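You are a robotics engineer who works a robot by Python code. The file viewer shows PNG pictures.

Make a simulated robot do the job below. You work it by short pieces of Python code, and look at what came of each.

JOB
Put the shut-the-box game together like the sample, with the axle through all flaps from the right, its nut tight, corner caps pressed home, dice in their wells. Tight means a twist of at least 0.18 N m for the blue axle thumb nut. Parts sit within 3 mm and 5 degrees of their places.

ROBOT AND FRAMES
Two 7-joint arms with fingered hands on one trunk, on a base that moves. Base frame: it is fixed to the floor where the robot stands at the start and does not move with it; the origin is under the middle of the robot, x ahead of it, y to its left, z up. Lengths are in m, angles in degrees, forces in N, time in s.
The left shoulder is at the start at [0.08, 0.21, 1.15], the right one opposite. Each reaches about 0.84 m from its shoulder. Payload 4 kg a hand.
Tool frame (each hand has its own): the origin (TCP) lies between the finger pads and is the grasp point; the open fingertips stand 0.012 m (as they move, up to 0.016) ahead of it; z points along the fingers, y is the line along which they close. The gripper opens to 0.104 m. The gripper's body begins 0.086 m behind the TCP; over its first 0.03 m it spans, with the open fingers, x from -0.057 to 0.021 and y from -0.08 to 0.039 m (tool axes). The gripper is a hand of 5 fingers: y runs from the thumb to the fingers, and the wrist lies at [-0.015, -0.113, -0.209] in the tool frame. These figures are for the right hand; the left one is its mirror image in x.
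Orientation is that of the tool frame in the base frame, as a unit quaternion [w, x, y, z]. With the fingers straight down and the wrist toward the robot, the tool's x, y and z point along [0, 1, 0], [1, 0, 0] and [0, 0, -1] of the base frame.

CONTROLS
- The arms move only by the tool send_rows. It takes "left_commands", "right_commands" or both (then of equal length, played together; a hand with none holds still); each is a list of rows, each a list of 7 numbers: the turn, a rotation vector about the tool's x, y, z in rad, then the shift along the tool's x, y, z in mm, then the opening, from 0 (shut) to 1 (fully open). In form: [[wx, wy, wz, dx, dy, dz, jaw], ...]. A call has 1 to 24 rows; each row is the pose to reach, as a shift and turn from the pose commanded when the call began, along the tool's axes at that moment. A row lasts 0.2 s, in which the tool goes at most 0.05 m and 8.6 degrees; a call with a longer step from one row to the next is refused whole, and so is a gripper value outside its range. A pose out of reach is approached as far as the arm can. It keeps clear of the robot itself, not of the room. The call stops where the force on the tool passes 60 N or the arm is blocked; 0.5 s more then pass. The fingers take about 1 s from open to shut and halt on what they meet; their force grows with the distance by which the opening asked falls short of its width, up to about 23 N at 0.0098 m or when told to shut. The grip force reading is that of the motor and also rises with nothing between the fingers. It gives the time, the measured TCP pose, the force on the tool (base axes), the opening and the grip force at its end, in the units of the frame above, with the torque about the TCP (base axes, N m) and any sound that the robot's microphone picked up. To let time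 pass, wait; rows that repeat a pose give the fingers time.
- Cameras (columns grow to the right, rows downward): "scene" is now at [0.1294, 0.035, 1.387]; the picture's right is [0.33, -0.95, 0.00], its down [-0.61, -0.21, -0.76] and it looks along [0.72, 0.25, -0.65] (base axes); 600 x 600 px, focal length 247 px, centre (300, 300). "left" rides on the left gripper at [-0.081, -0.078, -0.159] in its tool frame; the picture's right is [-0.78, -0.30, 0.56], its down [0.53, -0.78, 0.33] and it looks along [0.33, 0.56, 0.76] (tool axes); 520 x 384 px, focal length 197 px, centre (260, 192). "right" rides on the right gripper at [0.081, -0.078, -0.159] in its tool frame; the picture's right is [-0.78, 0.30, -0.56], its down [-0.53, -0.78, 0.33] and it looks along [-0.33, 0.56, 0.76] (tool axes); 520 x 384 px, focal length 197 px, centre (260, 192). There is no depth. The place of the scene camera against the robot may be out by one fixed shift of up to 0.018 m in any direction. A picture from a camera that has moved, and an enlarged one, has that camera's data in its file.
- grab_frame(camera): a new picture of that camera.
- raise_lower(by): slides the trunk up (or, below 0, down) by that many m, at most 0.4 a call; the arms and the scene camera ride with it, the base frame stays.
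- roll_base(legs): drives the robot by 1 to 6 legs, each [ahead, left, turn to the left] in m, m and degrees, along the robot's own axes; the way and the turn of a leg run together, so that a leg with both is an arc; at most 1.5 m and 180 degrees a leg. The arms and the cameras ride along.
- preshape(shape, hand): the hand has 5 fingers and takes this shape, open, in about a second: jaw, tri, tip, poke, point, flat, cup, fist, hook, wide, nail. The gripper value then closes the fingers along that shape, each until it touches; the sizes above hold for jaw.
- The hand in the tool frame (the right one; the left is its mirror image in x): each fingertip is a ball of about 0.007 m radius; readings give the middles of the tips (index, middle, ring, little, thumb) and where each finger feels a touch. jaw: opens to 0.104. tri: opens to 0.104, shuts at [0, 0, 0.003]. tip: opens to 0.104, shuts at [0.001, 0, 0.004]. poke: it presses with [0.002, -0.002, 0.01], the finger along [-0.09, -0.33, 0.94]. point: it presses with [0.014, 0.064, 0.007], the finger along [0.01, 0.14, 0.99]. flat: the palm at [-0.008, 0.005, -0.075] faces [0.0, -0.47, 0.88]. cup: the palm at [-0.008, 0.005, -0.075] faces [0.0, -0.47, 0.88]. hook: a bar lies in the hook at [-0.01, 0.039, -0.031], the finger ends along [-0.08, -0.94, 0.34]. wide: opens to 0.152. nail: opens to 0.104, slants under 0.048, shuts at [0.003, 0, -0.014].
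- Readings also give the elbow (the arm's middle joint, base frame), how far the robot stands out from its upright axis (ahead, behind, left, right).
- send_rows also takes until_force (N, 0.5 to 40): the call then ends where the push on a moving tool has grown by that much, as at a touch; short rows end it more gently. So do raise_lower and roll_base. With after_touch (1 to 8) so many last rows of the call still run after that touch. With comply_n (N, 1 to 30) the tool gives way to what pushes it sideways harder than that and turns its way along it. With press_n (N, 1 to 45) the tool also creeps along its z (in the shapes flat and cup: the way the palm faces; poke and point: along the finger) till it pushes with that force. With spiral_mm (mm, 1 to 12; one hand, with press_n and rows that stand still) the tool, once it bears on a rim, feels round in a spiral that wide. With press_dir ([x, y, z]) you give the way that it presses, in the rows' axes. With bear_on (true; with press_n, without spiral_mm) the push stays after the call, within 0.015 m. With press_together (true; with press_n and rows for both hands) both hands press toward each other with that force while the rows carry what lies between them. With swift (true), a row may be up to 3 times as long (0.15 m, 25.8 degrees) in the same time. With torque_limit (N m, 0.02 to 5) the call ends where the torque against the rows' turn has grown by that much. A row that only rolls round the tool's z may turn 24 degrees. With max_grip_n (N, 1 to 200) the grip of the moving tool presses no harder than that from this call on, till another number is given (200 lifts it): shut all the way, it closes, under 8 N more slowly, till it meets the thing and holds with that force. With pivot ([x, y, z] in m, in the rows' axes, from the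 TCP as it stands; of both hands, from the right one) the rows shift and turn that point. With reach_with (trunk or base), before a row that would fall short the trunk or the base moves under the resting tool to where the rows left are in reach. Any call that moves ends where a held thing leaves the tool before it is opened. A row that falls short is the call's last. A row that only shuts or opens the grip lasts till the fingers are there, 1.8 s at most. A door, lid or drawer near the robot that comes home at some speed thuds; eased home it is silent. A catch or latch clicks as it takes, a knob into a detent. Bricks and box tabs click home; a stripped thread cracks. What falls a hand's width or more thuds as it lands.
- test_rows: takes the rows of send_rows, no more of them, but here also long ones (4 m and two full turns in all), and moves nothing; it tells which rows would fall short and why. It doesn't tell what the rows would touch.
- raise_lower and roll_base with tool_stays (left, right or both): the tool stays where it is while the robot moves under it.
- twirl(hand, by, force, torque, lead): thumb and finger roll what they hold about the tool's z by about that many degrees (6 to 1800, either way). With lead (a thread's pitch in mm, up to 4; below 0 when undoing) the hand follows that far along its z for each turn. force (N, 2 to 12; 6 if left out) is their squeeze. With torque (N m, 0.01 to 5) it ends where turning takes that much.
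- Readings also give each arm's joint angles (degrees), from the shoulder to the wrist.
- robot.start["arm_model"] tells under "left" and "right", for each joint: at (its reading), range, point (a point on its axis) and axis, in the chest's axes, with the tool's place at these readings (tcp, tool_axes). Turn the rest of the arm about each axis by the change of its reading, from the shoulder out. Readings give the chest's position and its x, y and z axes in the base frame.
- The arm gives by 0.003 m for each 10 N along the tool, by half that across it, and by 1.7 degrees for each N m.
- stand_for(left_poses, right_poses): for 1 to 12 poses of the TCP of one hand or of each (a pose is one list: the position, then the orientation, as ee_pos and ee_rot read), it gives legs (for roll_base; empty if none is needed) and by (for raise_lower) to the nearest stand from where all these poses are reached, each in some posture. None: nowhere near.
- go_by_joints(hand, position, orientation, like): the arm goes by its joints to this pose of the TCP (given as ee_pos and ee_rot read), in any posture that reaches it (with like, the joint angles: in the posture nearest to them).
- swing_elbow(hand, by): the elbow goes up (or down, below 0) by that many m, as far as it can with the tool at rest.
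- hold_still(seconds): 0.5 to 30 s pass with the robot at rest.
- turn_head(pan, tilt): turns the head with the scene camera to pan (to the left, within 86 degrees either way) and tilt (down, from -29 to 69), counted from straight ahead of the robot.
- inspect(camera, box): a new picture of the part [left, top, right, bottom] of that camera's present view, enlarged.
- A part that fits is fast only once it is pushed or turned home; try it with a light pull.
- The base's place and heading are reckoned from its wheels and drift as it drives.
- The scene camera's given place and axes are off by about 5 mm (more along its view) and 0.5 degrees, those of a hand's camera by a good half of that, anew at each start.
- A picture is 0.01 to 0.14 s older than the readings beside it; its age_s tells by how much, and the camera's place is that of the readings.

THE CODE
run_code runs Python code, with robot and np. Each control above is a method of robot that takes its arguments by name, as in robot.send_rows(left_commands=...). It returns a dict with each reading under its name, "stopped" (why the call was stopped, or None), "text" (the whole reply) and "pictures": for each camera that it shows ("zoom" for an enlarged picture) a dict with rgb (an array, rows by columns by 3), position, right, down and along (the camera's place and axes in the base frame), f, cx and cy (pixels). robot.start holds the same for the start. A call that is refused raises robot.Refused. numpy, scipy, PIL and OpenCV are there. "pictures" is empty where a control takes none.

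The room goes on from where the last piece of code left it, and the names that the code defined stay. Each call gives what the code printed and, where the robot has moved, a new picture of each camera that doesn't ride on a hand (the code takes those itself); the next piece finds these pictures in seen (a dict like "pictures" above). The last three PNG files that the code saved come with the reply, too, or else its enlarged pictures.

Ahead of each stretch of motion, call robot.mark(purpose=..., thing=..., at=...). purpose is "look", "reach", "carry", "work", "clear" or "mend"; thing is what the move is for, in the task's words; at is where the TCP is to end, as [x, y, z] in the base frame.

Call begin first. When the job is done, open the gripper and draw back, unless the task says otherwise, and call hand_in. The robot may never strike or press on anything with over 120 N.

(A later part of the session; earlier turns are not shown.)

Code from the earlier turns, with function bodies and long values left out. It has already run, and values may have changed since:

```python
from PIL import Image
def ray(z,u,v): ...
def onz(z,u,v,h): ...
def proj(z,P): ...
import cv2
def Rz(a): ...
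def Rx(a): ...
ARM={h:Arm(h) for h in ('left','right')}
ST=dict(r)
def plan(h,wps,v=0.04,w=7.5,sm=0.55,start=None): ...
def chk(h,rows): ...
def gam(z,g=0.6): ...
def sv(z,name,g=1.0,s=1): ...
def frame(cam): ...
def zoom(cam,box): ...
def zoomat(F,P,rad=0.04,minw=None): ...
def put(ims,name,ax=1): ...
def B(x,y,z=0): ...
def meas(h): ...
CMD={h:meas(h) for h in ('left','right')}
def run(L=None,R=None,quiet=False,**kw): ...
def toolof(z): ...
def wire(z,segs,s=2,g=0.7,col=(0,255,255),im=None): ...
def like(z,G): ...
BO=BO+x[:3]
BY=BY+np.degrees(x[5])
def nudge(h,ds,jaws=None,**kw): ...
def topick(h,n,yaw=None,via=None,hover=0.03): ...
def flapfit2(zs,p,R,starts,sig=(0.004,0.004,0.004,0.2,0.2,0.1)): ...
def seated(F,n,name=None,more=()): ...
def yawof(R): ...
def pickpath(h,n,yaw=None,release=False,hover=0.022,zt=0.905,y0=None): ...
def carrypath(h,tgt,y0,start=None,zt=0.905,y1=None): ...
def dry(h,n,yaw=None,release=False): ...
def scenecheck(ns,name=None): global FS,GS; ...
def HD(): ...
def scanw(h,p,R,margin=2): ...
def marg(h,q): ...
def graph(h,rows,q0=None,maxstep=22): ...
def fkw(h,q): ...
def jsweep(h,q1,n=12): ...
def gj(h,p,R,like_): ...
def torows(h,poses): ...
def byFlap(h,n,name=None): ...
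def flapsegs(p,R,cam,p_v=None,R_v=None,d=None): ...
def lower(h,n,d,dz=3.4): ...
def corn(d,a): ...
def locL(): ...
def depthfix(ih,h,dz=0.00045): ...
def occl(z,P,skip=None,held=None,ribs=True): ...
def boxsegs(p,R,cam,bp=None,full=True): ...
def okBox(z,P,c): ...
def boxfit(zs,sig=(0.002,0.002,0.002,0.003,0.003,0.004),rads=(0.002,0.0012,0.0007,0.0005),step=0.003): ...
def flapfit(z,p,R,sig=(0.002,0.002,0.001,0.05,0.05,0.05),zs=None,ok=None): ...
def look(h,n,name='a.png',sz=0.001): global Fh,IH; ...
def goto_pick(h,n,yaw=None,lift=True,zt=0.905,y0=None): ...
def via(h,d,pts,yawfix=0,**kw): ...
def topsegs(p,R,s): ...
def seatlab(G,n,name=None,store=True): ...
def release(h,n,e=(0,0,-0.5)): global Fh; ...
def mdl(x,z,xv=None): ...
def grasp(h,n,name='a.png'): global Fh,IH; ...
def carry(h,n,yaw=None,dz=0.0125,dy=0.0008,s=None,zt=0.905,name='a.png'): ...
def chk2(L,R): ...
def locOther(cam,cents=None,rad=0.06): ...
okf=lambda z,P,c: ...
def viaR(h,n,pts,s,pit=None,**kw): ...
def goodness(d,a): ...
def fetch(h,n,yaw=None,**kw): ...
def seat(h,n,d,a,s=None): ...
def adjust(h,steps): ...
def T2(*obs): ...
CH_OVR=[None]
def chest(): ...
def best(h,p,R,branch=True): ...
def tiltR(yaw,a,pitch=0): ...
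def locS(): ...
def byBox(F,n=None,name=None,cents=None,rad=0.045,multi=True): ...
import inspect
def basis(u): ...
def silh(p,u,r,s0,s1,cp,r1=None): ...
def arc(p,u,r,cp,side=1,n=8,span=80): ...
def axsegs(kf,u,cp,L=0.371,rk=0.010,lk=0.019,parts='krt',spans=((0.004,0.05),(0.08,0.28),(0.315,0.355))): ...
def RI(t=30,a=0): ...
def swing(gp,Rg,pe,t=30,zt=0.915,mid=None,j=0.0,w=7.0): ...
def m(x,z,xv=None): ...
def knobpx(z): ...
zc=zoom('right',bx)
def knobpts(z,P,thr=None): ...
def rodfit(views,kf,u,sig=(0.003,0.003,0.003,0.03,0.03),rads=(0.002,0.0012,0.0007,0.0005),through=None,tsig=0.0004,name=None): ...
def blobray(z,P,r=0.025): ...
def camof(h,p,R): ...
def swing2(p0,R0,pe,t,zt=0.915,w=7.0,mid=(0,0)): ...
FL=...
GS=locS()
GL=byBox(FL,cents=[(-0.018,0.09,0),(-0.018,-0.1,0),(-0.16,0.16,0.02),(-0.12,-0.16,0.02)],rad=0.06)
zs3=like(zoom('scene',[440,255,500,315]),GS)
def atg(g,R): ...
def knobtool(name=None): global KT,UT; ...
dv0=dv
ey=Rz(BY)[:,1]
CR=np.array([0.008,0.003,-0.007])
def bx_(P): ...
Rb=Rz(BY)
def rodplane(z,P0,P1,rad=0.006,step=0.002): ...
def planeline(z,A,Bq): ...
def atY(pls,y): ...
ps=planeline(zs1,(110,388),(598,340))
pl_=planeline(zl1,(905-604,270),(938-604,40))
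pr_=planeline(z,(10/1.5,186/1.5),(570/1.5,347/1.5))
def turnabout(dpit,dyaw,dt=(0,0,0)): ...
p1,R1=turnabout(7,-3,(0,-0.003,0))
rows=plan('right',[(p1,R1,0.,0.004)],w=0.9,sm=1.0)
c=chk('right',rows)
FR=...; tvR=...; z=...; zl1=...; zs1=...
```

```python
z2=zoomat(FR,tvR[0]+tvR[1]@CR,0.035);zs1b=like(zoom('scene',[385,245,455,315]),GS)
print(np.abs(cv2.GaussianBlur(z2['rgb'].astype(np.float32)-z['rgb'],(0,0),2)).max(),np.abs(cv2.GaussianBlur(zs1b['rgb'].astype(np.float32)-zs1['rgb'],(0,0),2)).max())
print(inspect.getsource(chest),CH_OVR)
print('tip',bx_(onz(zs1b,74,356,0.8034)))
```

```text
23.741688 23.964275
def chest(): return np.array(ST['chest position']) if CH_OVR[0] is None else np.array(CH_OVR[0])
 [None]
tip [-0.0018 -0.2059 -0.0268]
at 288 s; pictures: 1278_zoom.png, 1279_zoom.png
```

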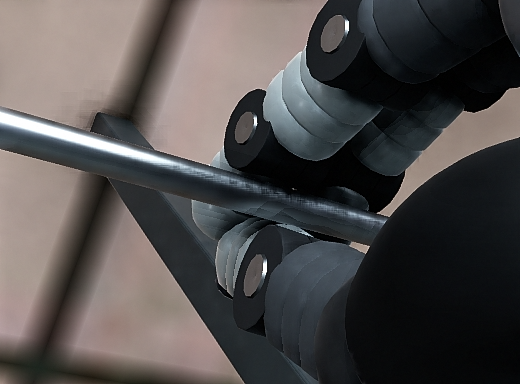

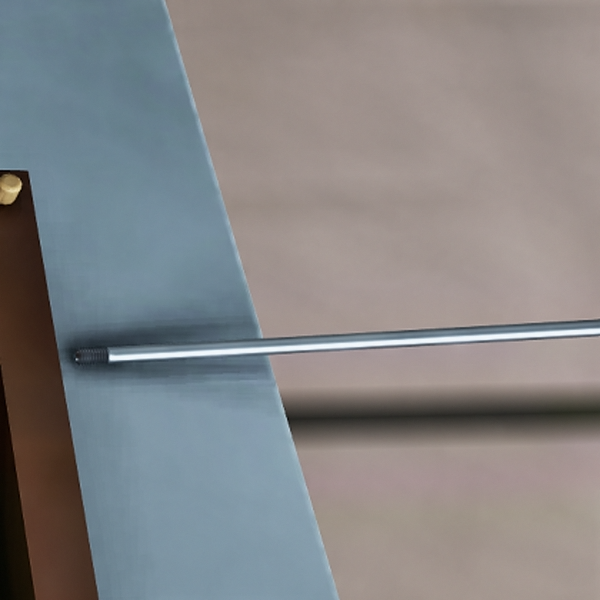

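```python
ch=np.array(ST['chest position'])
for dz in (0,-0.08,-0.14,-0.2):
    CH_OVR[0]=ch+[0,0,dz];out=[]
    for a_,pit in ((0,20),(10,10),(10,20),(10,30),(20,10),(20,20),(20,30)):
        Rl=tiltR(BY,-a_,pit);d_=0.07+0.0012*a_
        b1=best('left',B(0,-0.18-d_,-0.017)-0.003*Rl[:,2],Rl);out.append((a_,pit,None if b1 is None else (b1[0],int(b1[1][3]))))
    print(dz,out,'R',best('right',*CMD['right'],False))
CH_OVR[0]=None
print(ARM['left'].__dict__.keys());print(robot.start['arm_model']['left'])
```

```text
0 [(0, 20, None), (10, 10, None), (10, 20, None), (10, 30, None), (20, 10, None), (20, 20, None), (20, 30, None)] R (30, array([ 24,  66,  73,  32, -61, -84, 138]))
-0.08 [(0, 20, None), (10, 10, None), (10, 20, None), (10, 30, None), (20, 10, (11, 13)), (20, 20, (15, 17)), (20, 30, (12, 14))] R (36, array([  60,   85, -107,   42,  -75,   79,   -7]))
-0.14 [(0, 20, None), (10, 10, (12, 14)), (10, 20, (19, 21)), (10, 30, (20, 22)), (20, 10, (24, 26)), (20, 20, (29, 31)), (20, 30, (29, 31))] R (31, array([  61,   93, -108,   45,  -70,   83,   -6]))
-0.2 [(0, 20, (12, 14)), (10, 10, (20, 22)), (10, 20, (27, 29)), (10, 30, (30, 32)), (20, 10, (30, 32)), (20, 20, (36, 38)), (20, 30, (38, 40))] R (25, array([  62,   98, -105,   46,  -69,   90,   -5]))
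dict_keys(['q0', 'rng', 'P', 'A', 't', 'R'])
{'at': [-106.47, -66.51, 145.39, 120.59, 70.73, -115.34, 20.46], 'range': [[-107.0, 107.0], [-66.0, 124.0], [-147.0, 147.0], [2.0, 147.0], [-164.0, 164.0], [-115.0, 115.0], [-172.0, 172.0]], 'point': [[0.077, 0.2082, 0.0706], [0.0772, 0.2083, 0.0006], [0.1007, 0.2876, -0.0351], [0.1428, 0.4693, -0.1336], [0.1716, 0.4222, -0.0525], [0.2562, 0.3576, 0.1215], [0.2986, 0.3577, 0.0658]], 'axis': [[-0.0024, -0.0014, 1.0], [-0.959, 0.2835, -0.0019], [-0.261, -0.8801, 0.3967], [0.7263, -0.4497, -0.5198], [-0.4145, 0.3166, -0.8532], [-0.2779, -0.9368, -0.2126], [-0.6058, -0.0009, 0.7956]], 'slides': [False, False, False, False, False, False, False], 'tcp': [0.3707, 0.3428, -0.0871], 'tool_axes': [[-0.0002, 1.0, 0.001], [1.0, 0.0002, 0.005], [0.005, 0.001, -1.0]]}
at 288 s; pictures: none, as the robot has not moved
```

```python
robot.mark(purpose='mend',thing='axle',at=[float(v) for v in CMD['right'][0]+0.025*ey])
pa,Ra=turnabout(-15.3,2.0,(0,0.018,0))
rows=plan('right',[(pa,Ra,0.,0.004),(pa+0.0205*ey,Ra,0.,0.004)],w=1.4,sm=0.8)
c=chk('right',rows);print(len(rows),c)
if 'every' in c:
    r=run(R=rows+rows[-1:])
    zs1=like(zoom('scene',[385,245,455,315]),GS)
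    FR=frame('right');tvR=toolof(FR);z=zoomat(FR,tvR[0]+tvR[1]@CR,0.035);put([zs1['rgb'],gam(z,0.55)],'a.png');sv(FR,'b.png',0.8,1.5)
    F,tv,zk,zm,cp_,dv=knobtool();print(dv,dv0,[ (cp_+d*(0.002-cp_[2])/d[2]).round(4) for d in (dv0,dv)])
    print(bx_(tvR[0]+tvR[1]@CR),bx_(meas('right')[0]+tvR[1]@CR))
```

```text
18 every row is in reach
right p [ 1.0552 -0.2273  0.8328] err [-1.9 -0.6 -1.9] [ 0.23  0.17 -0.03] F [-0.1, -1.1, -0.4] T [0.0, -0.04, -0.03] w 0.0 g 10.3 q [ 49  46 -39  54  17 -92 172]
   None ['clock: 293.0', "right joints allow a turn about the tool's z of: [100.0, -210.0]"]
[0.2244 0.3232 0.9194] [0.2065 0.3904 0.8972] [array([ 0.1202, -0.0051,  0.002 ]), array([ 0.1225, -0.0189,  0.002 ])]
[-0.0002 -0.4307  0.0081] [-0.0005 -0.4331  0.0077]
at 296 s; pictures: scene, a.png, b.png
```

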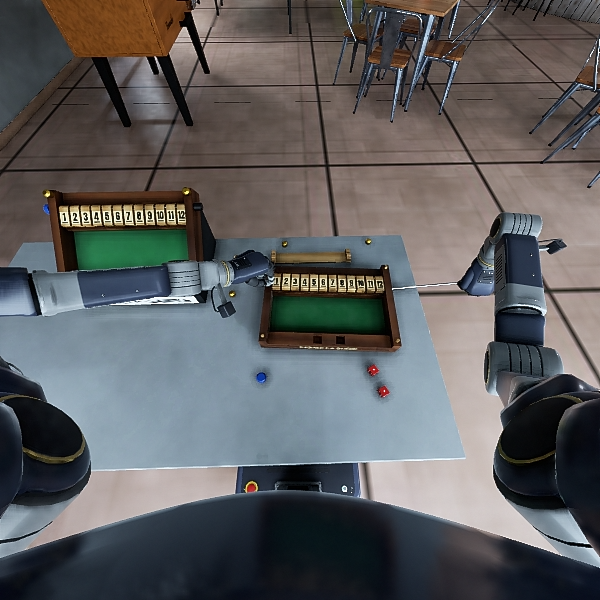

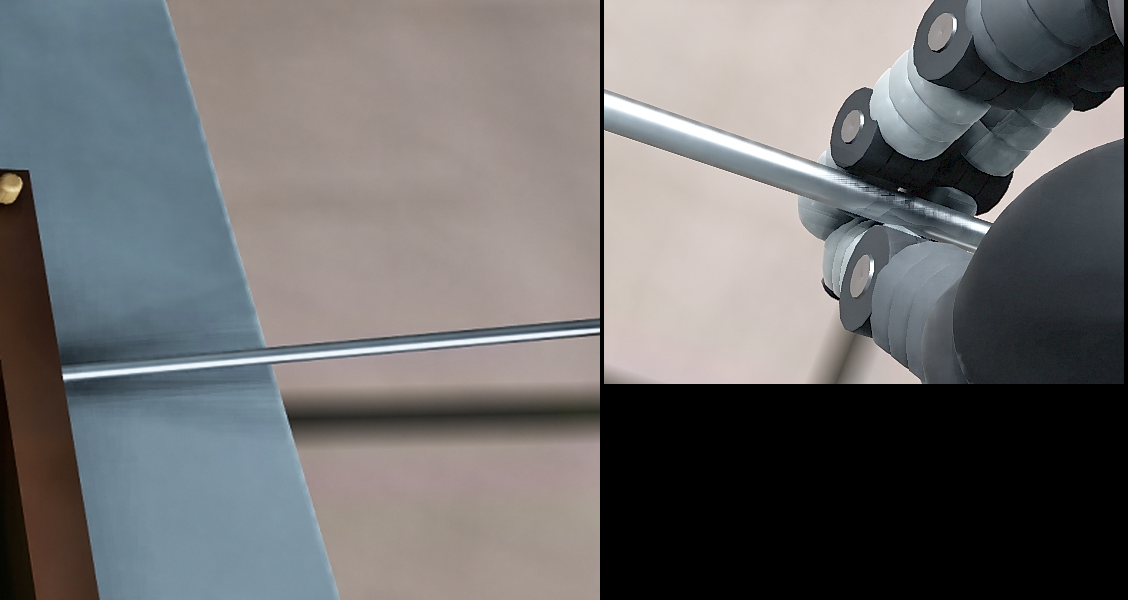

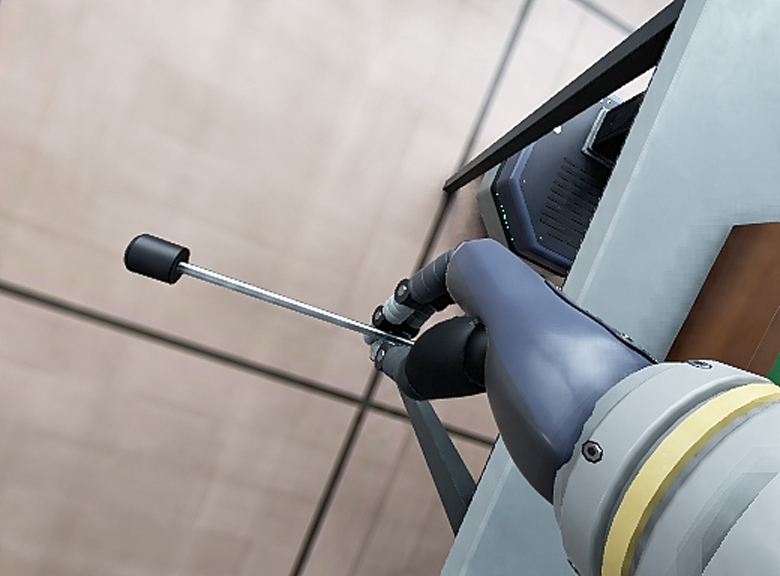

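```python
p0,R0=CMD['right'];pb,Rb2=turnabout(12,-2,(0,-0.016,0))
rows=plan('right',[(p0-0.014*ey,R0,0.,0.004),(pb,Rb2,0.,0.004)],w=0.9,sm=1.0)
c=chk('right',rows);print(len(rows),c)
def peek():
    global zs1,zl1,FR,tvR,zc,zs3
    zs1=like(zoom('scene',[385,245,455,315]),GS);zl1=like(zoom('left',[300,10,390,76]),GL);put([zs1['rgb'],zl1['rgb']],'a.png')
    FR=frame('right');tvR=toolof(FR);zc=zoomat(FR,tvR[0]+tvR[1]@CR,0.035);sv(zc,'b.png',0.55,1.0)
if 'every' in c:
    robot.mark(purpose='carry',thing='axle',at=[float(v) for v in pb])
    r=run(R=rows+rows[-1:]);peek()
```

```text
20 every row is in reach
right p [ 1.0558 -0.2407  0.8355] err [-0.7  1.4 -0.6] [-0.11  0.04  0.07] F [0.5, 0.7, -0.4] T [-0.02, 0.0, 0.05] w 0.0 g 10.2 q [ 48  52 -32  43  26 -93 165]
   None ['clock: 300.9', "right joints allow a turn about the tool's z of: [20.0, -360.0]"]
at 303 s; pictures: scene, a.png, b.png
```

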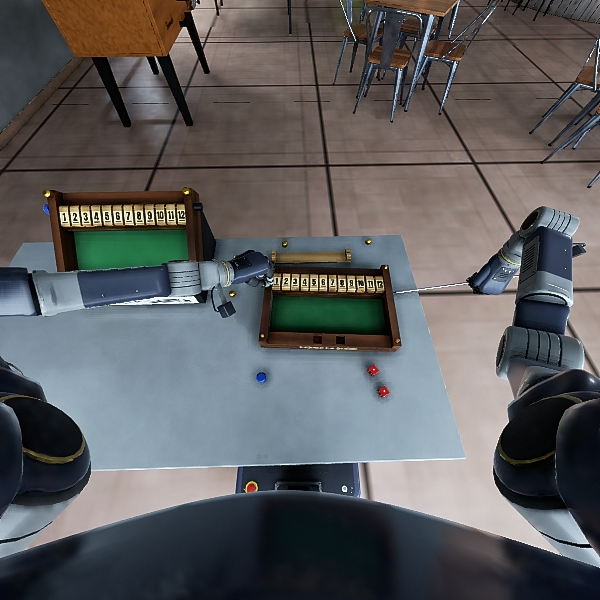

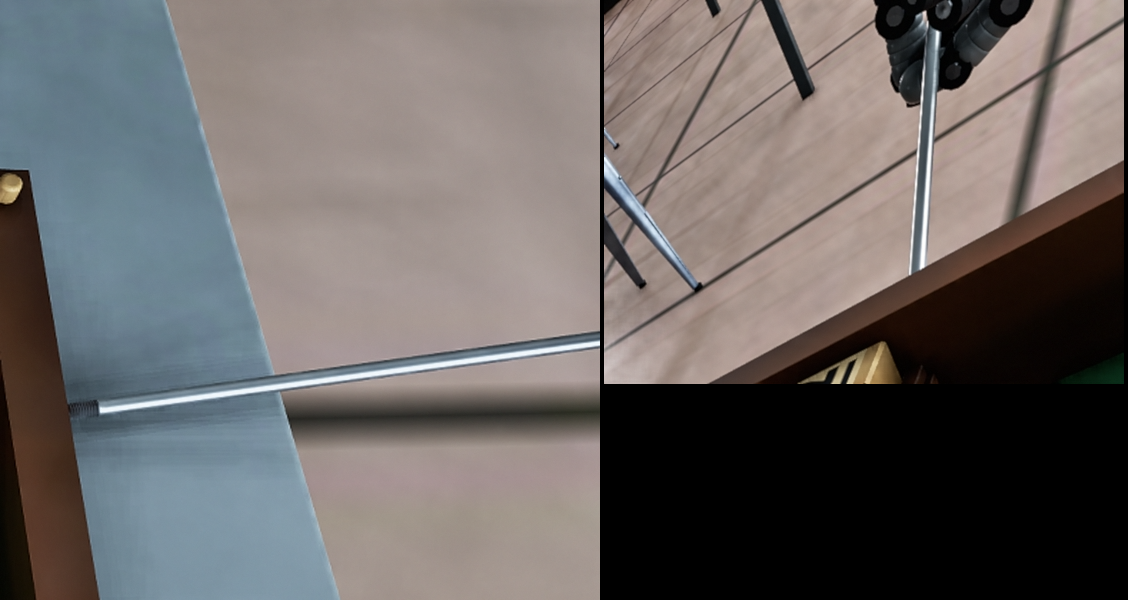

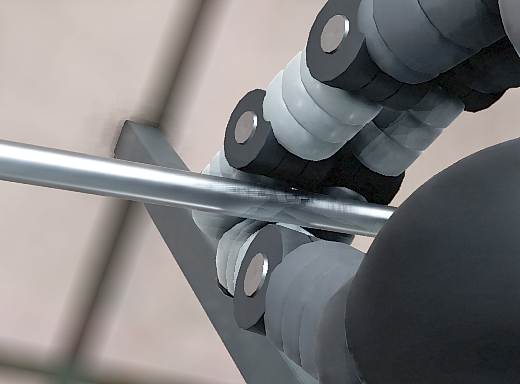

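```python
def edges2(z,A,Bq,half=22):
    """centre line of a bright/dark rod between rough pixels A,B by its two outermost edges"""
    A=np.array(A,float);Bq=np.array(Bq,float);d=(Bq-A)/np.linalg.norm(Bq-A);nn=np.array([-d[1],d[0]]);f=cv2.GaussianBlur(z['rgb'].astype(np.float32),(0,0),0.7)
    L=np.linalg.norm(Bq-A);t=np.arange(0,L,1.);s=np.arange(-half,half+.01,0.25);q=A+t[:,None,None]*d+s[None,:,None]*nn-0.5
    return cv2.remap(f,q[...,0].astype(np.float32),q[...,1].astype(np.float32),cv2.INTER_LINEAR)
ps=planeline(zs1,(100,407),(598,340));pl_=planeline(zl1,(917-604,268),(931-604,40));pr_=planeline(zc,(2,159),(388,222))
for y in (-0.21,-0.35,-0.44): print(y,atY([ps,pl_],y),atY([ps,pr_],y))
c=bx_(0.5*(tvR[0]+meas('right')[0])+tvR[1]@CR);print('cradle',c)
for zz in (-0.027,-0.02,-0.01,0,0.01):
    P=bx_(onz(zs1,98,408,BO[2]+zz));print(P,np.linalg.norm(P-c)+0.0111)
sv(FR,'a.png',0.8,1.5)
```

```text
-0.21 (array([-0.0302, -0.21  , -0.0126]), array([0., 0.])) (array([-0.0295, -0.21  , -0.0141]), array([-0., -0.]))
-0.35 (array([-0.0095, -0.35  , -0.0019]), array([0., 0.])) (array([-0.0107, -0.35  ,  0.0003]), array([ 0., -0.]))
-0.44 (array([ 0.0038, -0.44  ,  0.0049]), array([0., 0.])) (array([ 0.0014, -0.44  ,  0.0096]), array([0., 0.]))
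cradle [ 0.0009 -0.4473  0.0095]
[-0.0229 -0.2114 -0.027 ] 0.2510725492125017
[-0.0271 -0.2083 -0.02  ] 0.25353305436348206
[-0.0329 -0.204  -0.01  ] 0.25753466273053083
[-0.0388 -0.1997  0.    ] 0.2620838359492104
[-0.0447 -0.1954  0.01  ] 0.2671513905176384
at 303 s; pictures: a.png
```

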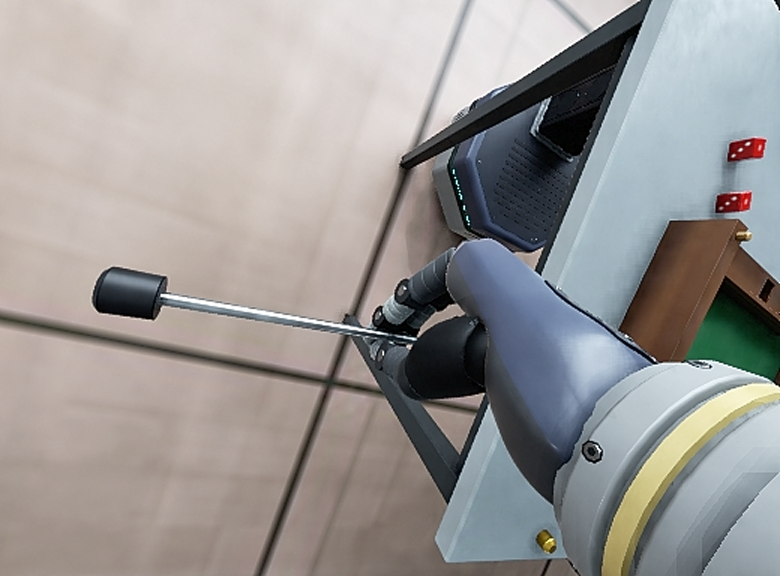

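```python
p1,R1=turnabout(5.6,-7.3,(-0.001,-0.002,-0.001))
rows=plan('right',[(p1,R1,0.,0.004)],w=0.8,sm=1.2);c=chk('right',rows);print(len(rows),c)
if 'every' in c:
    r=run(R=rows+rows[-1:]);peek()
```

```text
15 every row is in reach
right p [ 1.0559 -0.2442  0.8343] err [-0.3  0.6 -1.5] [ 0.13 -0.17 -0.11] F [-0.9, 0.5, -0.7] T [0.02, -0.01, -0.02] w 0.0 g 9.8 q [ 48  54 -27  37  29 -93 168]
   None ['clock: 309.1', "right joints allow a turn about the tool's z of: [10.0, -360.0]"]
at 312 s; pictures: scene, a.png, b.png
```

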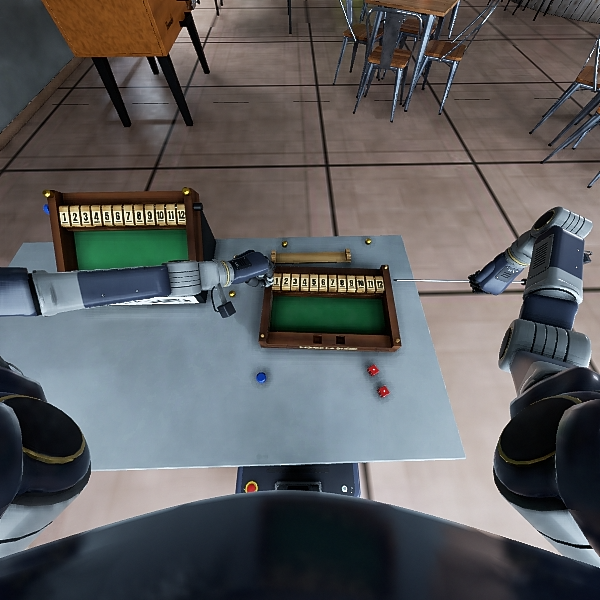

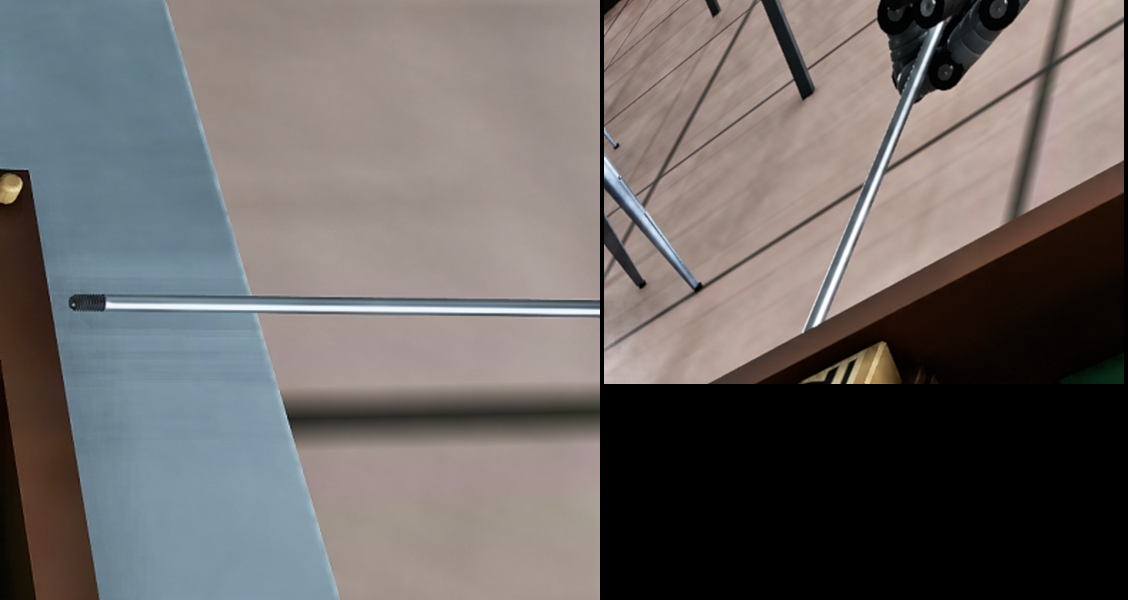

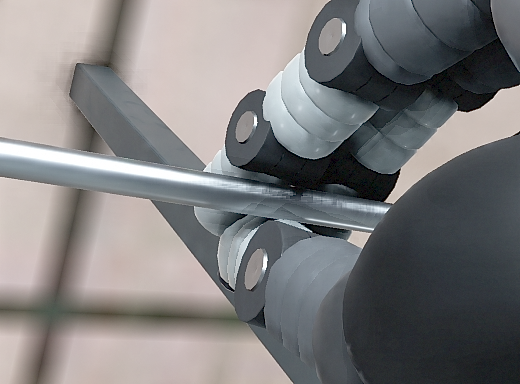

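```python
def cline(z,A,Bq,w0,w1,half=9,nseg=8):
    """centre line of the rod between rough pixels A,B; w0,w1 its width in px"""
    A=np.array(A,float);Bq=np.array(Bq,float);L=np.linalg.norm(Bq-A);d=(Bq-A)/L;nn=np.array([-d[1],d[0]]);f=cv2.GaussianBlur(z['rgb'].astype(np.float32),(0,0),0.6);pts=[];ws=[]
    for k in range(nseg):
        t=np.linspace(k,k+1,24)*L/nseg;w=w0+(w1-w0)*(k+.5)/nseg;s=np.arange(-half-w/2-4,half+w/2+4.01,0.1)
        q=A+t[:,None,None]*d+s[None,:,None]*nn-0.5;v=np.median(cv2.remap(f,q[...,0].astype(np.float32),q[...,1].astype(np.float32),cv2.INTER_LINEAR),0)
        def edge(v,s):
            bg=v[:30].mean(0);e=np.linalg.norm(v-bg,axis=1);e2=np.abs((v[:,0]-v[:,2])-(bg[0]-bg[2]));m=np.maximum(e,2*e2);i0=np.argmax(m>14)
            top=m[i0:i0+22].max();i=i0-10+np.argmax(m[max(i0-10,0):]>0.5*top);return s[min(i,len(s)-1)]
        a,b=edge(v,s),edge(v[::-1],s[::-1]);ws.append(round(b-a-w,1))
        if abs(b-a-w)<0.22*w: pts.append((t.mean(),(a+b)/2))
    pts=np.array(pts);cf=np.polyfit(pts[:,0],pts[:,1],1);res=pts[:,1]-np.polyval(cf,pts[:,0])
    return A+cf[1]*nn,Bq+np.polyval(cf,L)*nn,ws,res.round(1)
def wpx(z,P,u):
    e=silh(P,u,0.003,0,0.01,z['position']);d=proj(z,e[0][1])-proj(z,e[0][0]);d/=np.linalg.norm(d);return abs((proj(z,e[0][0])-proj(z,e[1][0]))@[-d[1],d[0]])
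GS=locS();GL=byBox(frame('left'),cents=[(-0.018,0.09,0),(-0.018,-0.1,0),(-0.12,0.16,0.02),(-0.12,-0.16,0.02),(0.0,-0.16,0.01)],rad=0.06)
peek()
A,Bq,ws,res=cline(zs1,(112,302),(590,308),wpx(zs1,B(0,-0.21,0.008),ey),wpx(zs1,B(0,-0.36,0.008),ey));print(A,Bq,ws,res);ps=planeline(zs1,A,Bq)
A,Bq,ws,res=cline(zl1,(818-604,315),(904-604,105),wpx(zl1,B(0,-0.23,0.008),ey),wpx(zl1,B(0,-0.39,0.008),ey),half=5);print(A,Bq,ws,res);pl_=planeline(zl1,A,Bq)
for y in (-0.18,-0.195,-0.3,-0.448): print(y,(atY([ps,pl_],y)[0]*1000).round(2))
print('cradle',bx_(0.5*(tvR[0]+meas('right')[0])+tvR[1]@CR))
ims=[]
for z,p in ((zs1,ps),(zl1,pl_)):
    im=wire(z,[(B(0,-0.18,0.008),B(0,-0.45,0.008))],s=1.5,g=0.9);im=wire(z,boxsegs(BO,Rb,None),s=1.5,col=(255,0,255),im=im);cv2.line(im,tuple((p['A']*1.5).astype(int)),tuple((p['B']*1.5).astype(int)),(255,0,0),1);ims.append(im)
put(ims,'a.png')
```

```text
by box scene [ 0.  -0.7  0. ] [0.05 0.02 0.04] 1683 1286 0.067
by box left [-1.  -0.3 -0.1] [-0.05 -0.01  0.05] 932 824 0.056
[112.0031 301.7502] [589.9928 308.5744] [np.float64(0.4), np.float64(-0.1), np.float64(6.1), np.float64(0.1), np.float64(-0.3), np.float64(-0.1), np.float64(-0.3), np.float64(-0.2)] [-0.  -0.   0.1  0.   0.  -0.1 -0. ]
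[214.5601 315.2294] [300.8465 105.3467] [np.float64(0.4), np.float64(0.5), np.float64(0.4), np.float64(0.8), np.float64(0.2), np.float64(0.7), np.float64(0.9), np.float64(0.2)] [-0.  -0.   0.  -0.   0.1  0.  -0.2  0.1]
-0.18 [   0.4  -180.      4.13]
-0.195 [   0.4  -195.      4.54]
-0.3 [   0.42 -300.      7.45]
-0.448 [   0.44 -448.     11.55]
cradle [-0.0005 -0.4498  0.008 ]
at 323 s; pictures: b.png, a.png
```

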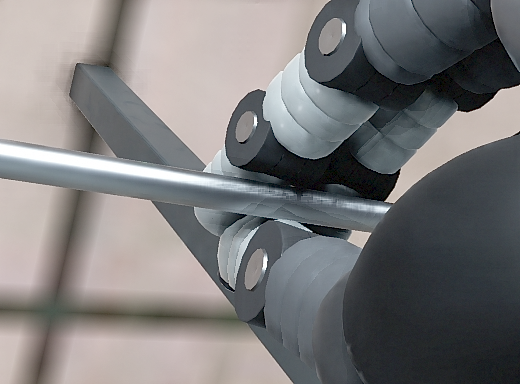

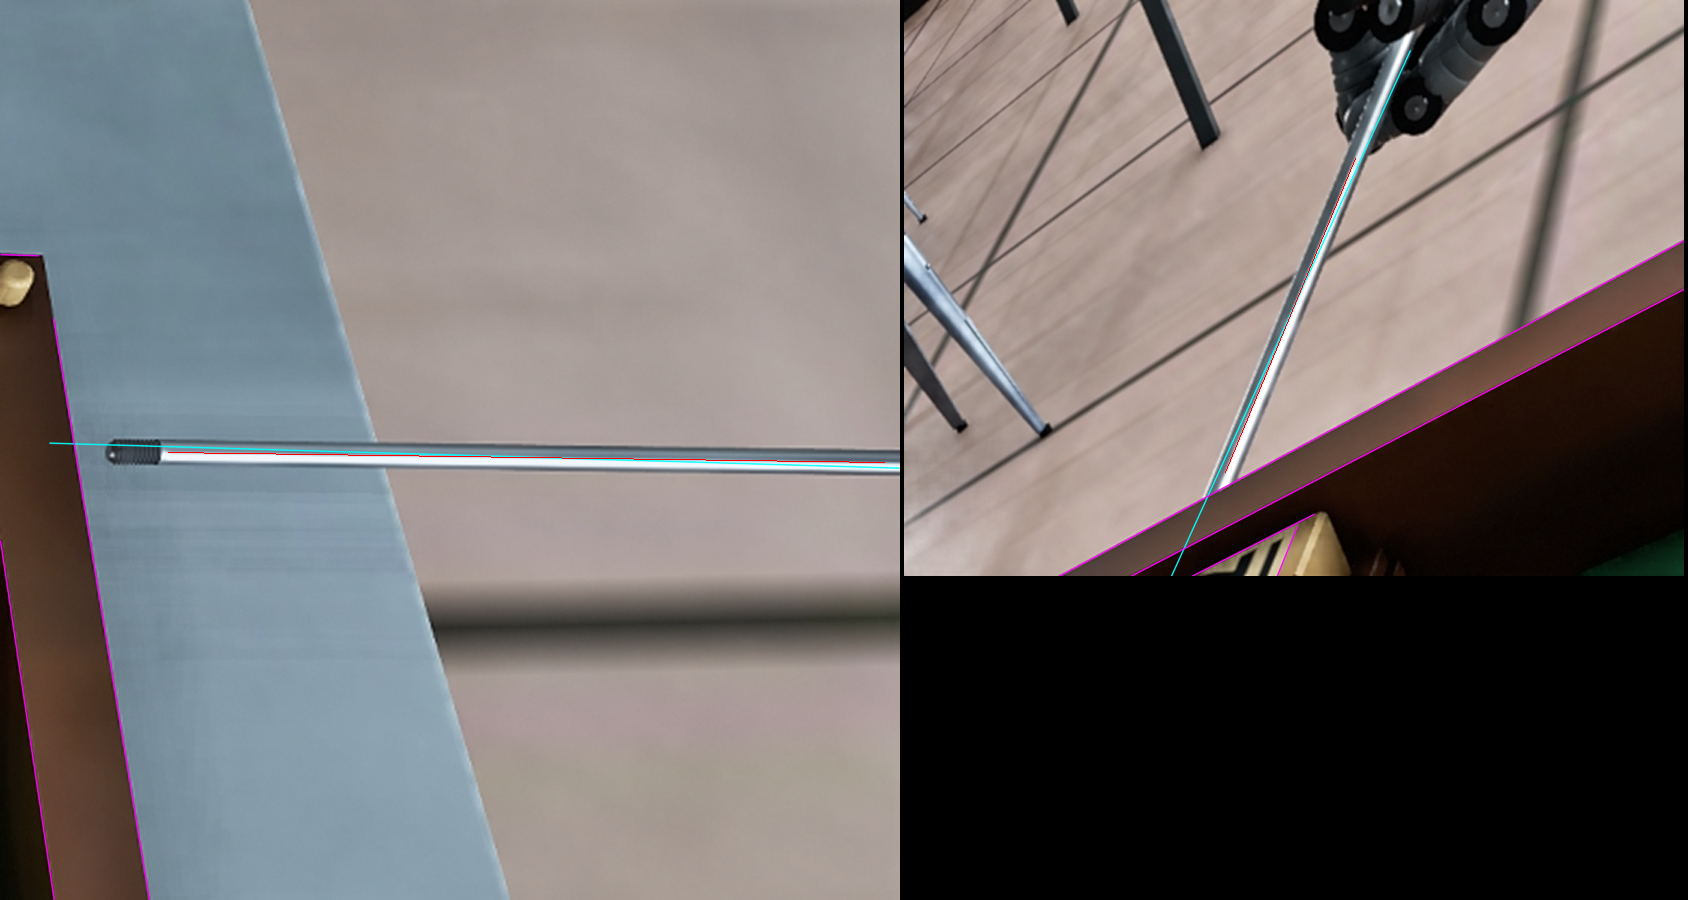

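```python
def aim(ys=(-0.18,-0.30,-0.44),y0=-0.212,y1=-0.355,yl=(-0.232,-0.38),guess=((0,0.008),(0,0.008)),name='a.png'):
    global zs1,zl1,ps,pl_
    zs1=like(zoom('scene',[385,245,455,315]),GS);zl1=like(zoom('left',[300,10,390,76]),GL)
    def P(y): f=(y+0.18)/(-0.26);return B(guess[0][0]*(1-f)+guess[1][0]*f,y,guess[0][1]*(1-f)+guess[1][1]*f)
    A,Bq,ws,res=cline(zs1,proj(zs1,P(y0)),proj(zs1,P(y1)),wpx(zs1,P(y0),ey),wpx(zs1,P(y1),ey));ps=planeline(zs1,A,Bq);print(np.array(ws),res)
    A,Bq,ws,res=cline(zl1,proj(zl1,P(yl[0])),proj(zl1,P(yl[1])),wpx(zl1,P(yl[0]),ey),wpx(zl1,P(yl[1]),ey),half=6);pl_=planeline(zl1,A,Bq);print(np.array(ws),res)
    out=np.array([atY([ps,pl_],y)[0]*1000 for y in ys]);print(out.round(2));ims=[]
    for z,p in ((zs1,ps),(zl1,pl_)):
        im=wire(z,[(B(0,-0.18,0.008),B(0,-0.45,0.008))],s=1,g=0.9);cv2.line(im,tuple((p['A']).astype(int)),tuple((p['B']).astype(int)),(255,0,0),1);ims.append(im)
    put(ims,name);return out
p1,R1=turnabout(1.2,0.05,(-0.0001,0.005,-0.0018))
rows=plan('right',[(p1,R1,0.,0.002)],w=0.5,sm=0.8)
r=run(R=rows+rows[-1:]);o=aim(guess=((0,0.008),(0,0.0095)))
```

```text
right p [ 1.055  -0.2399  0.8331] err [-1.3 -0.2 -1. ] [-0.18  0.06 -0.13] F [0.2, -0.2, -0.8] T [-0.04, -0.01, -0.01] w 0.0 g 9.8 q [ 48  54 -27  37  29 -93 168]
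   None ['clock: 324.9', "right joints allow a turn about the tool's z of: [10.0, -360.0]"]
[ 0.1  0.   5.6 -0.2  0.  -0.2 -0.4 -0.2] [ 0.   0.   0.  -0.  -0.1 -0.   0.1]
[ 0.4  0.6  0.5  0.4 -0.4  1.5  0.9 -0.1] [ 0.   0.  -0.   0.   0.3 -0.3 -0.3  0.3]
[[  -1.64 -180.      7.06]
 [  -0.58 -300.      8.05]
 [   0.67 -440.      9.22]]
at 326 s; pictures: scene, a.png
```

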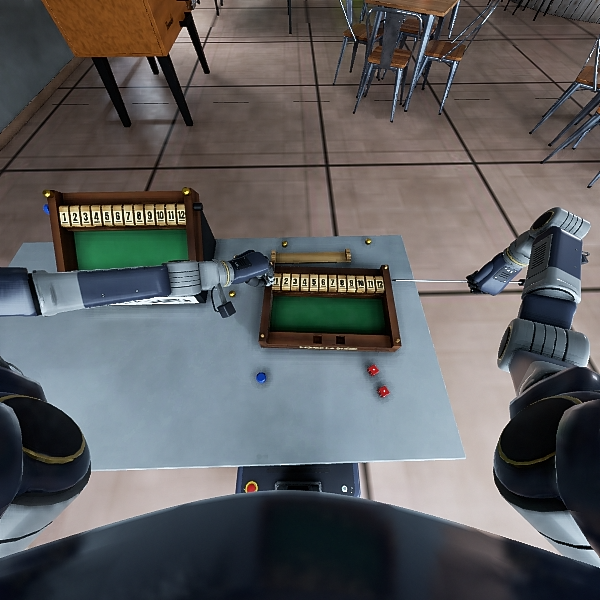

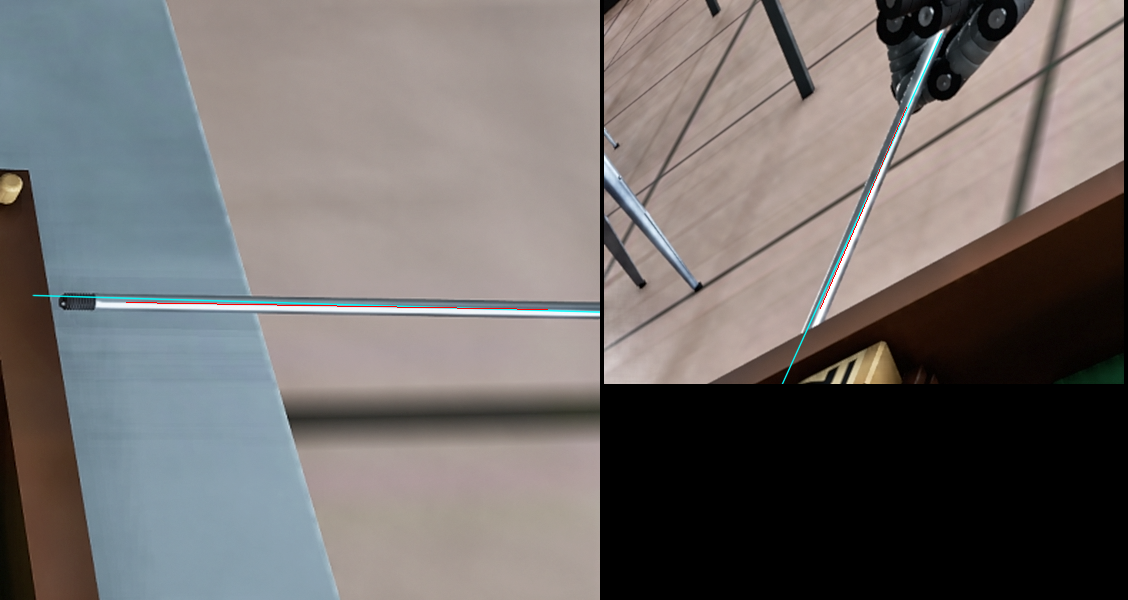

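```python
uvk=(130/1.5,292/1.5);BXK=[40,160,140,234]
zk0=zoom('right',BXK);k0=knobpx(zk0)
p0,R0=CMD['right'];cor=Rb@np.array([0.0016,0,0.0010])
rows=plan('right',[(p0+cor+0.005*ey,R0,0.,0.0018),(p0+cor+0.013*ey,R0,0.,0.0018)],sm=0.8)
robot.mark(purpose='work',thing='axle',at=[float(v) for v in p0+0.23*ey])
r=run(R=rows+rows[-1:]);o=aim(guess=((0,0.008),(0.002,0.010)))
zk1=zoom('right',BXK);print(k0,knobpx(zk1));put([zk0['rgb'],zk1['rgb']],'b.png')
print('thread start at y=-0.1911 shows at',proj(zs1,B(0,-0.1911,0.008)),' at -0.1886',proj(zs1,B(0,-0.1886,0.008)))
Image.fromarray(cv2.resize(gam(zs1,0.7)[265:325,20:110],None,fx=8,fy=8,interpolation=cv2.INTER_CUBIC)).save('c.png')
```

```text
right p [ 1.0572 -0.2264  0.8334] err [-1.4  0.4 -1.7] [ 0.3  -0.06 -0.08] F [-0.4, 1.0, -1.0] T [0.0, 0.04, 0.02] w 0.0 g 9.6 q [ 47  53 -27  40  29 -95 170]
   None ['clock: 328.6', "right joints allow a turn about the tool's z of: [10.0, -360.0]"]
[ 0.1 -0.1  8.8 -0.1  0.  -0.1 -0.2 -0.3] [ 0.1 -0.1 -0.  -0.1  0.1  0.1 -0.1]
[ 0.5  0.3  0.3  0.8 -0.7  5.3 -0.2  3.5] [ 0.  -0.  -0.1 -0.1  0.3 -0.1]
[[  -0.14 -180.      9.57]
 [   0.64 -300.      9.81]
 [   1.54 -440.     10.1 ]]
(array([235.8474, 215.5384]), np.int32(26591)) (array([234.4908, 215.9907]), np.int32(25928))
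thread start at y=-0.1911 shows at [ 65.4759 296.3922]  at -0.1886 [ 58.1644 296.1769]
at 329 s; pictures: scene, a.png, b.png, c.png
```

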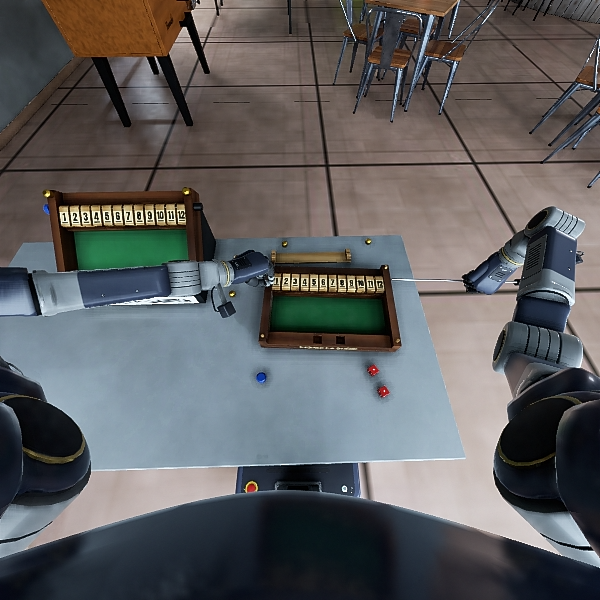

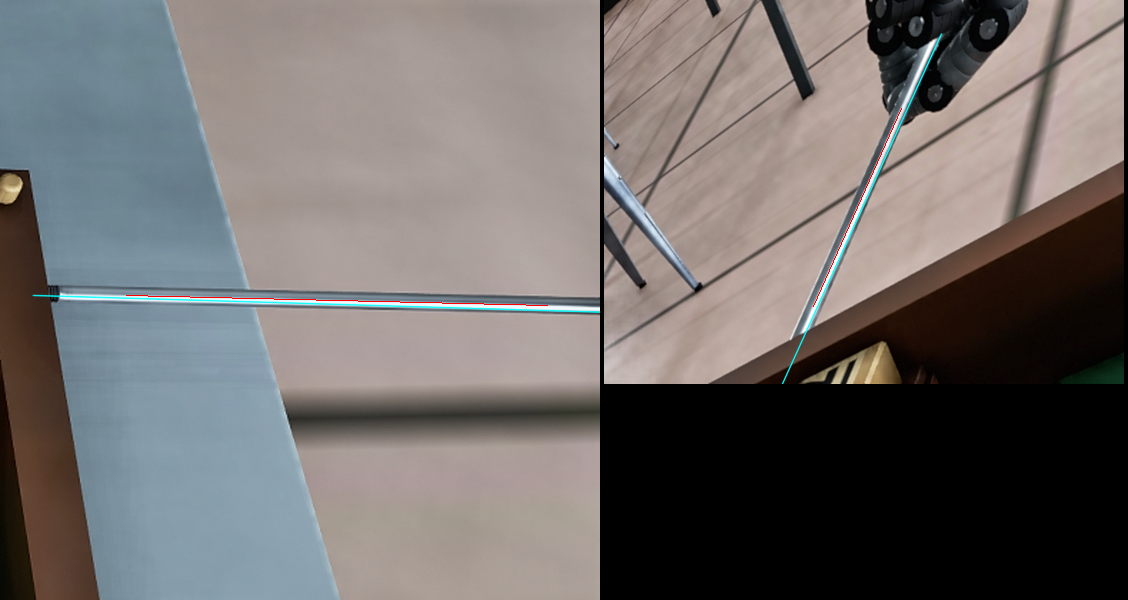

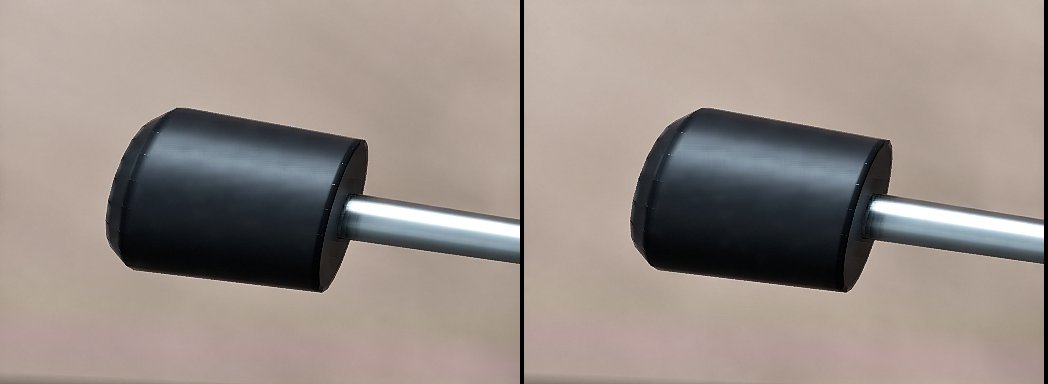

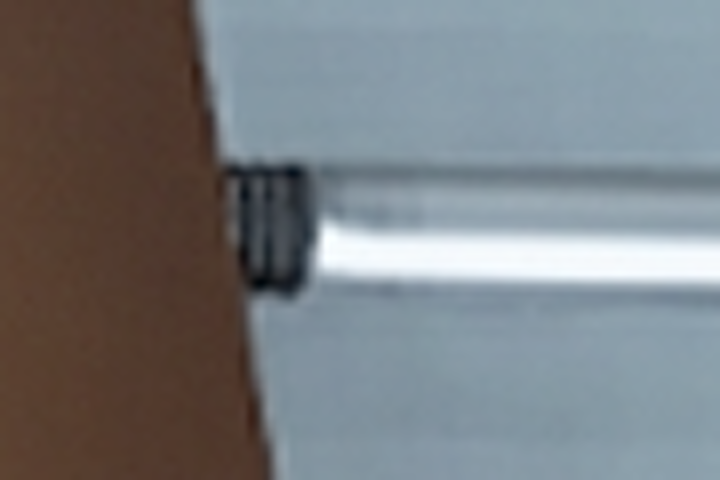

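```python
p0,R0=CMD['right'];cor=Rb@np.array([-0.0002,0,-0.0014])
rows=plan('right',[(p0+cor+0.001*ey,R0,0.,0.0015),(p0+cor+0.007*ey,R0,0.,0.0018)],sm=0.6)
r=run(R=rows+rows[-1:]);o=aim(guess=((0,0.008),(0.001,0.009)))
zk1=zoom('right',BXK);print(k0,knobpx(zk1));put([zk0['rgb'],zk1['rgb']],'b.png')
```

```text
right p [ 1.0582 -0.219   0.8325] err [-0.6  0.8 -1.2] [ 0.3  -0.06 -0.08] F [-0.3, 0.9, -1.0] T [0.02, 0.0, 0.01] w 0.0 g 10.0 q [ 47  52 -27  41  29 -95 171]
   None ['clock: 330.5', "right joints allow a turn about the tool's z of: [10.0, -360.0]"]
[ 0.  -0.1  6.7 -0.1 -0.1 -0.2 -0.3 -0.2] [-0.   0.1 -0.1  0.1  0.  -0.1  0. ]
[  0.7   0.4   0.4   0.4  -0.7   4.3  -0.2 -48.5] [-0.   0.1 -0.1 -0.1  0.2 -0.1]
[[  -0.06 -180.      8.56]
 [   0.9  -300.      8.58]
 [   2.01 -440.      8.6 ]]
(array([235.8474, 215.5384]), np.int32(26591)) (array([239.0396, 215.6744]), np.int32(27600))
at 331 s; pictures: scene, a.png, b.png
```

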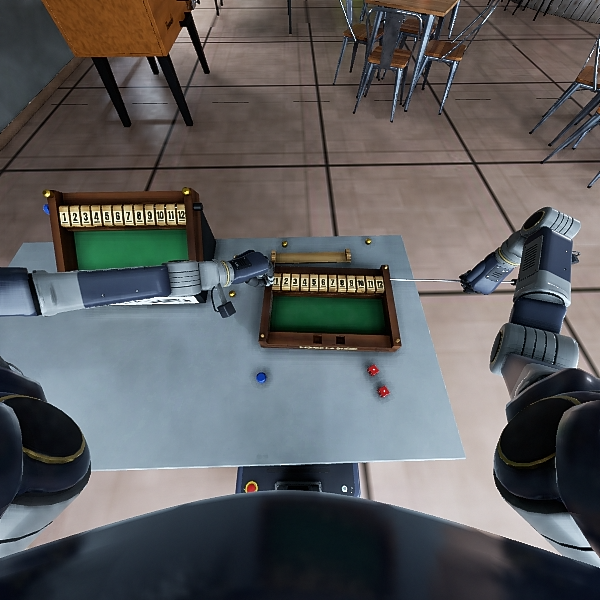

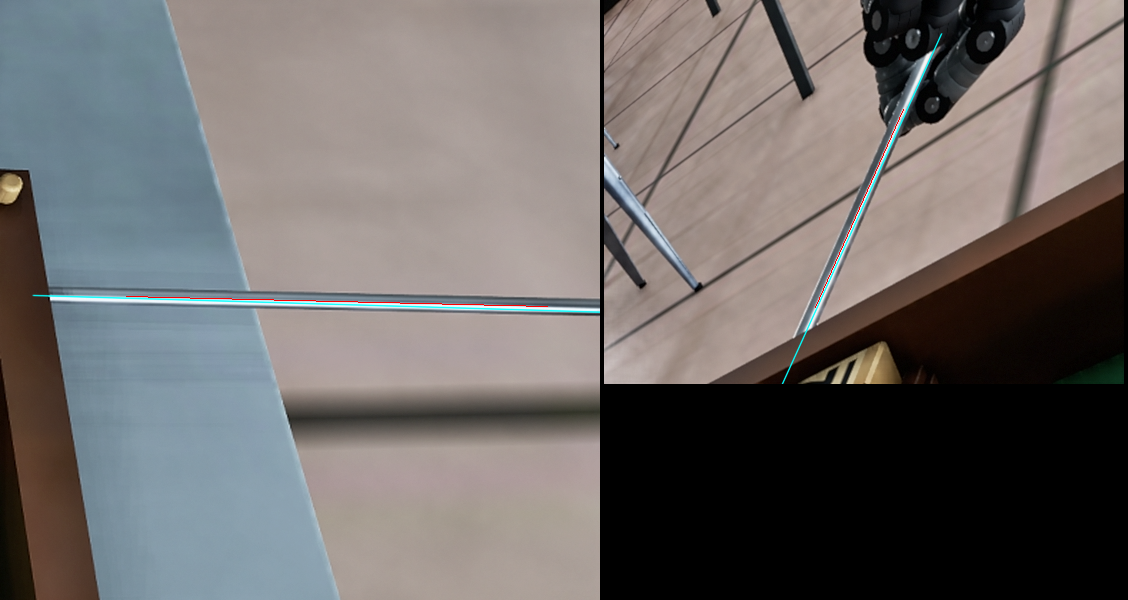

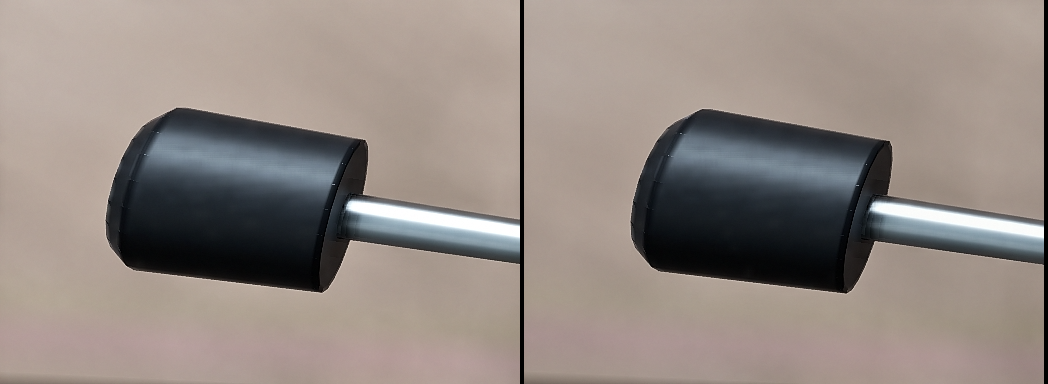

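```python
p0,R0=CMD['right'];cor=Rb@np.array([-0.0016,0,-0.0003])
full=plan('right',[(p0+cor+0.22*ey,R0,0.,0.012)]);print(chk('right',full))
rows=plan('right',[(p0+cor+0.008*ey,R0,0.,0.003),(p0+cor+0.060*ey,R0,0.,0.0045)],sm=0.8)
print(len(rows),chk('right',rows))
r=run(R=rows+rows[-1:],until_force=3);o=aim(guess=((0,0.008),(0.0,0.008)),y1=-0.315,yl=(-0.232,-0.33),ys=(-0.18,-0.38))
zk1=zoom('right',BXK);print(k0,knobpx(zk1))
zf=like(zoomat(GS,B(-0.01,-0.12,0.01),0.07),GS);put([zk1['rgb'],zf['rgb']],'b.png')
```

```text
every row is in reach
16 every row is in reach
right p [ 1.0596 -0.1609  0.8324] err [-0.9 -1.1 -1. ] [ 0.27 -0.04  0.01] F [0.7, -0.9, -0.8] T [0.01, 0.0, 0.03] w 0.0 g 10.2 q [  36   42   -8   54   14 -101  172]
   None ['clock: 335.4', "right joints allow a turn about the tool's z of: [70.0, -150.0]"]
[-0.  -0.2 -0.1  9.7 -0.2 -0.1 -0.4 -0.3] [-0.   0.1 -0.1  0.1 -0.  -0.1  0.1]
[  0.5   0.3   0.2   0.2  -0.4  -0.1 -20.9 -26.6] [ 0.   0.  -0.  -0.1  0.1 -0. ]
[[  -0.79 -180.      8.79]
 [   0.34 -380.      8.87]]
(array([235.8474, 215.5384]), np.int32(26591)) (array([236.4415, 213.0109]), np.int32(26514))
at 338 s; pictures: scene, a.png, b.png
```

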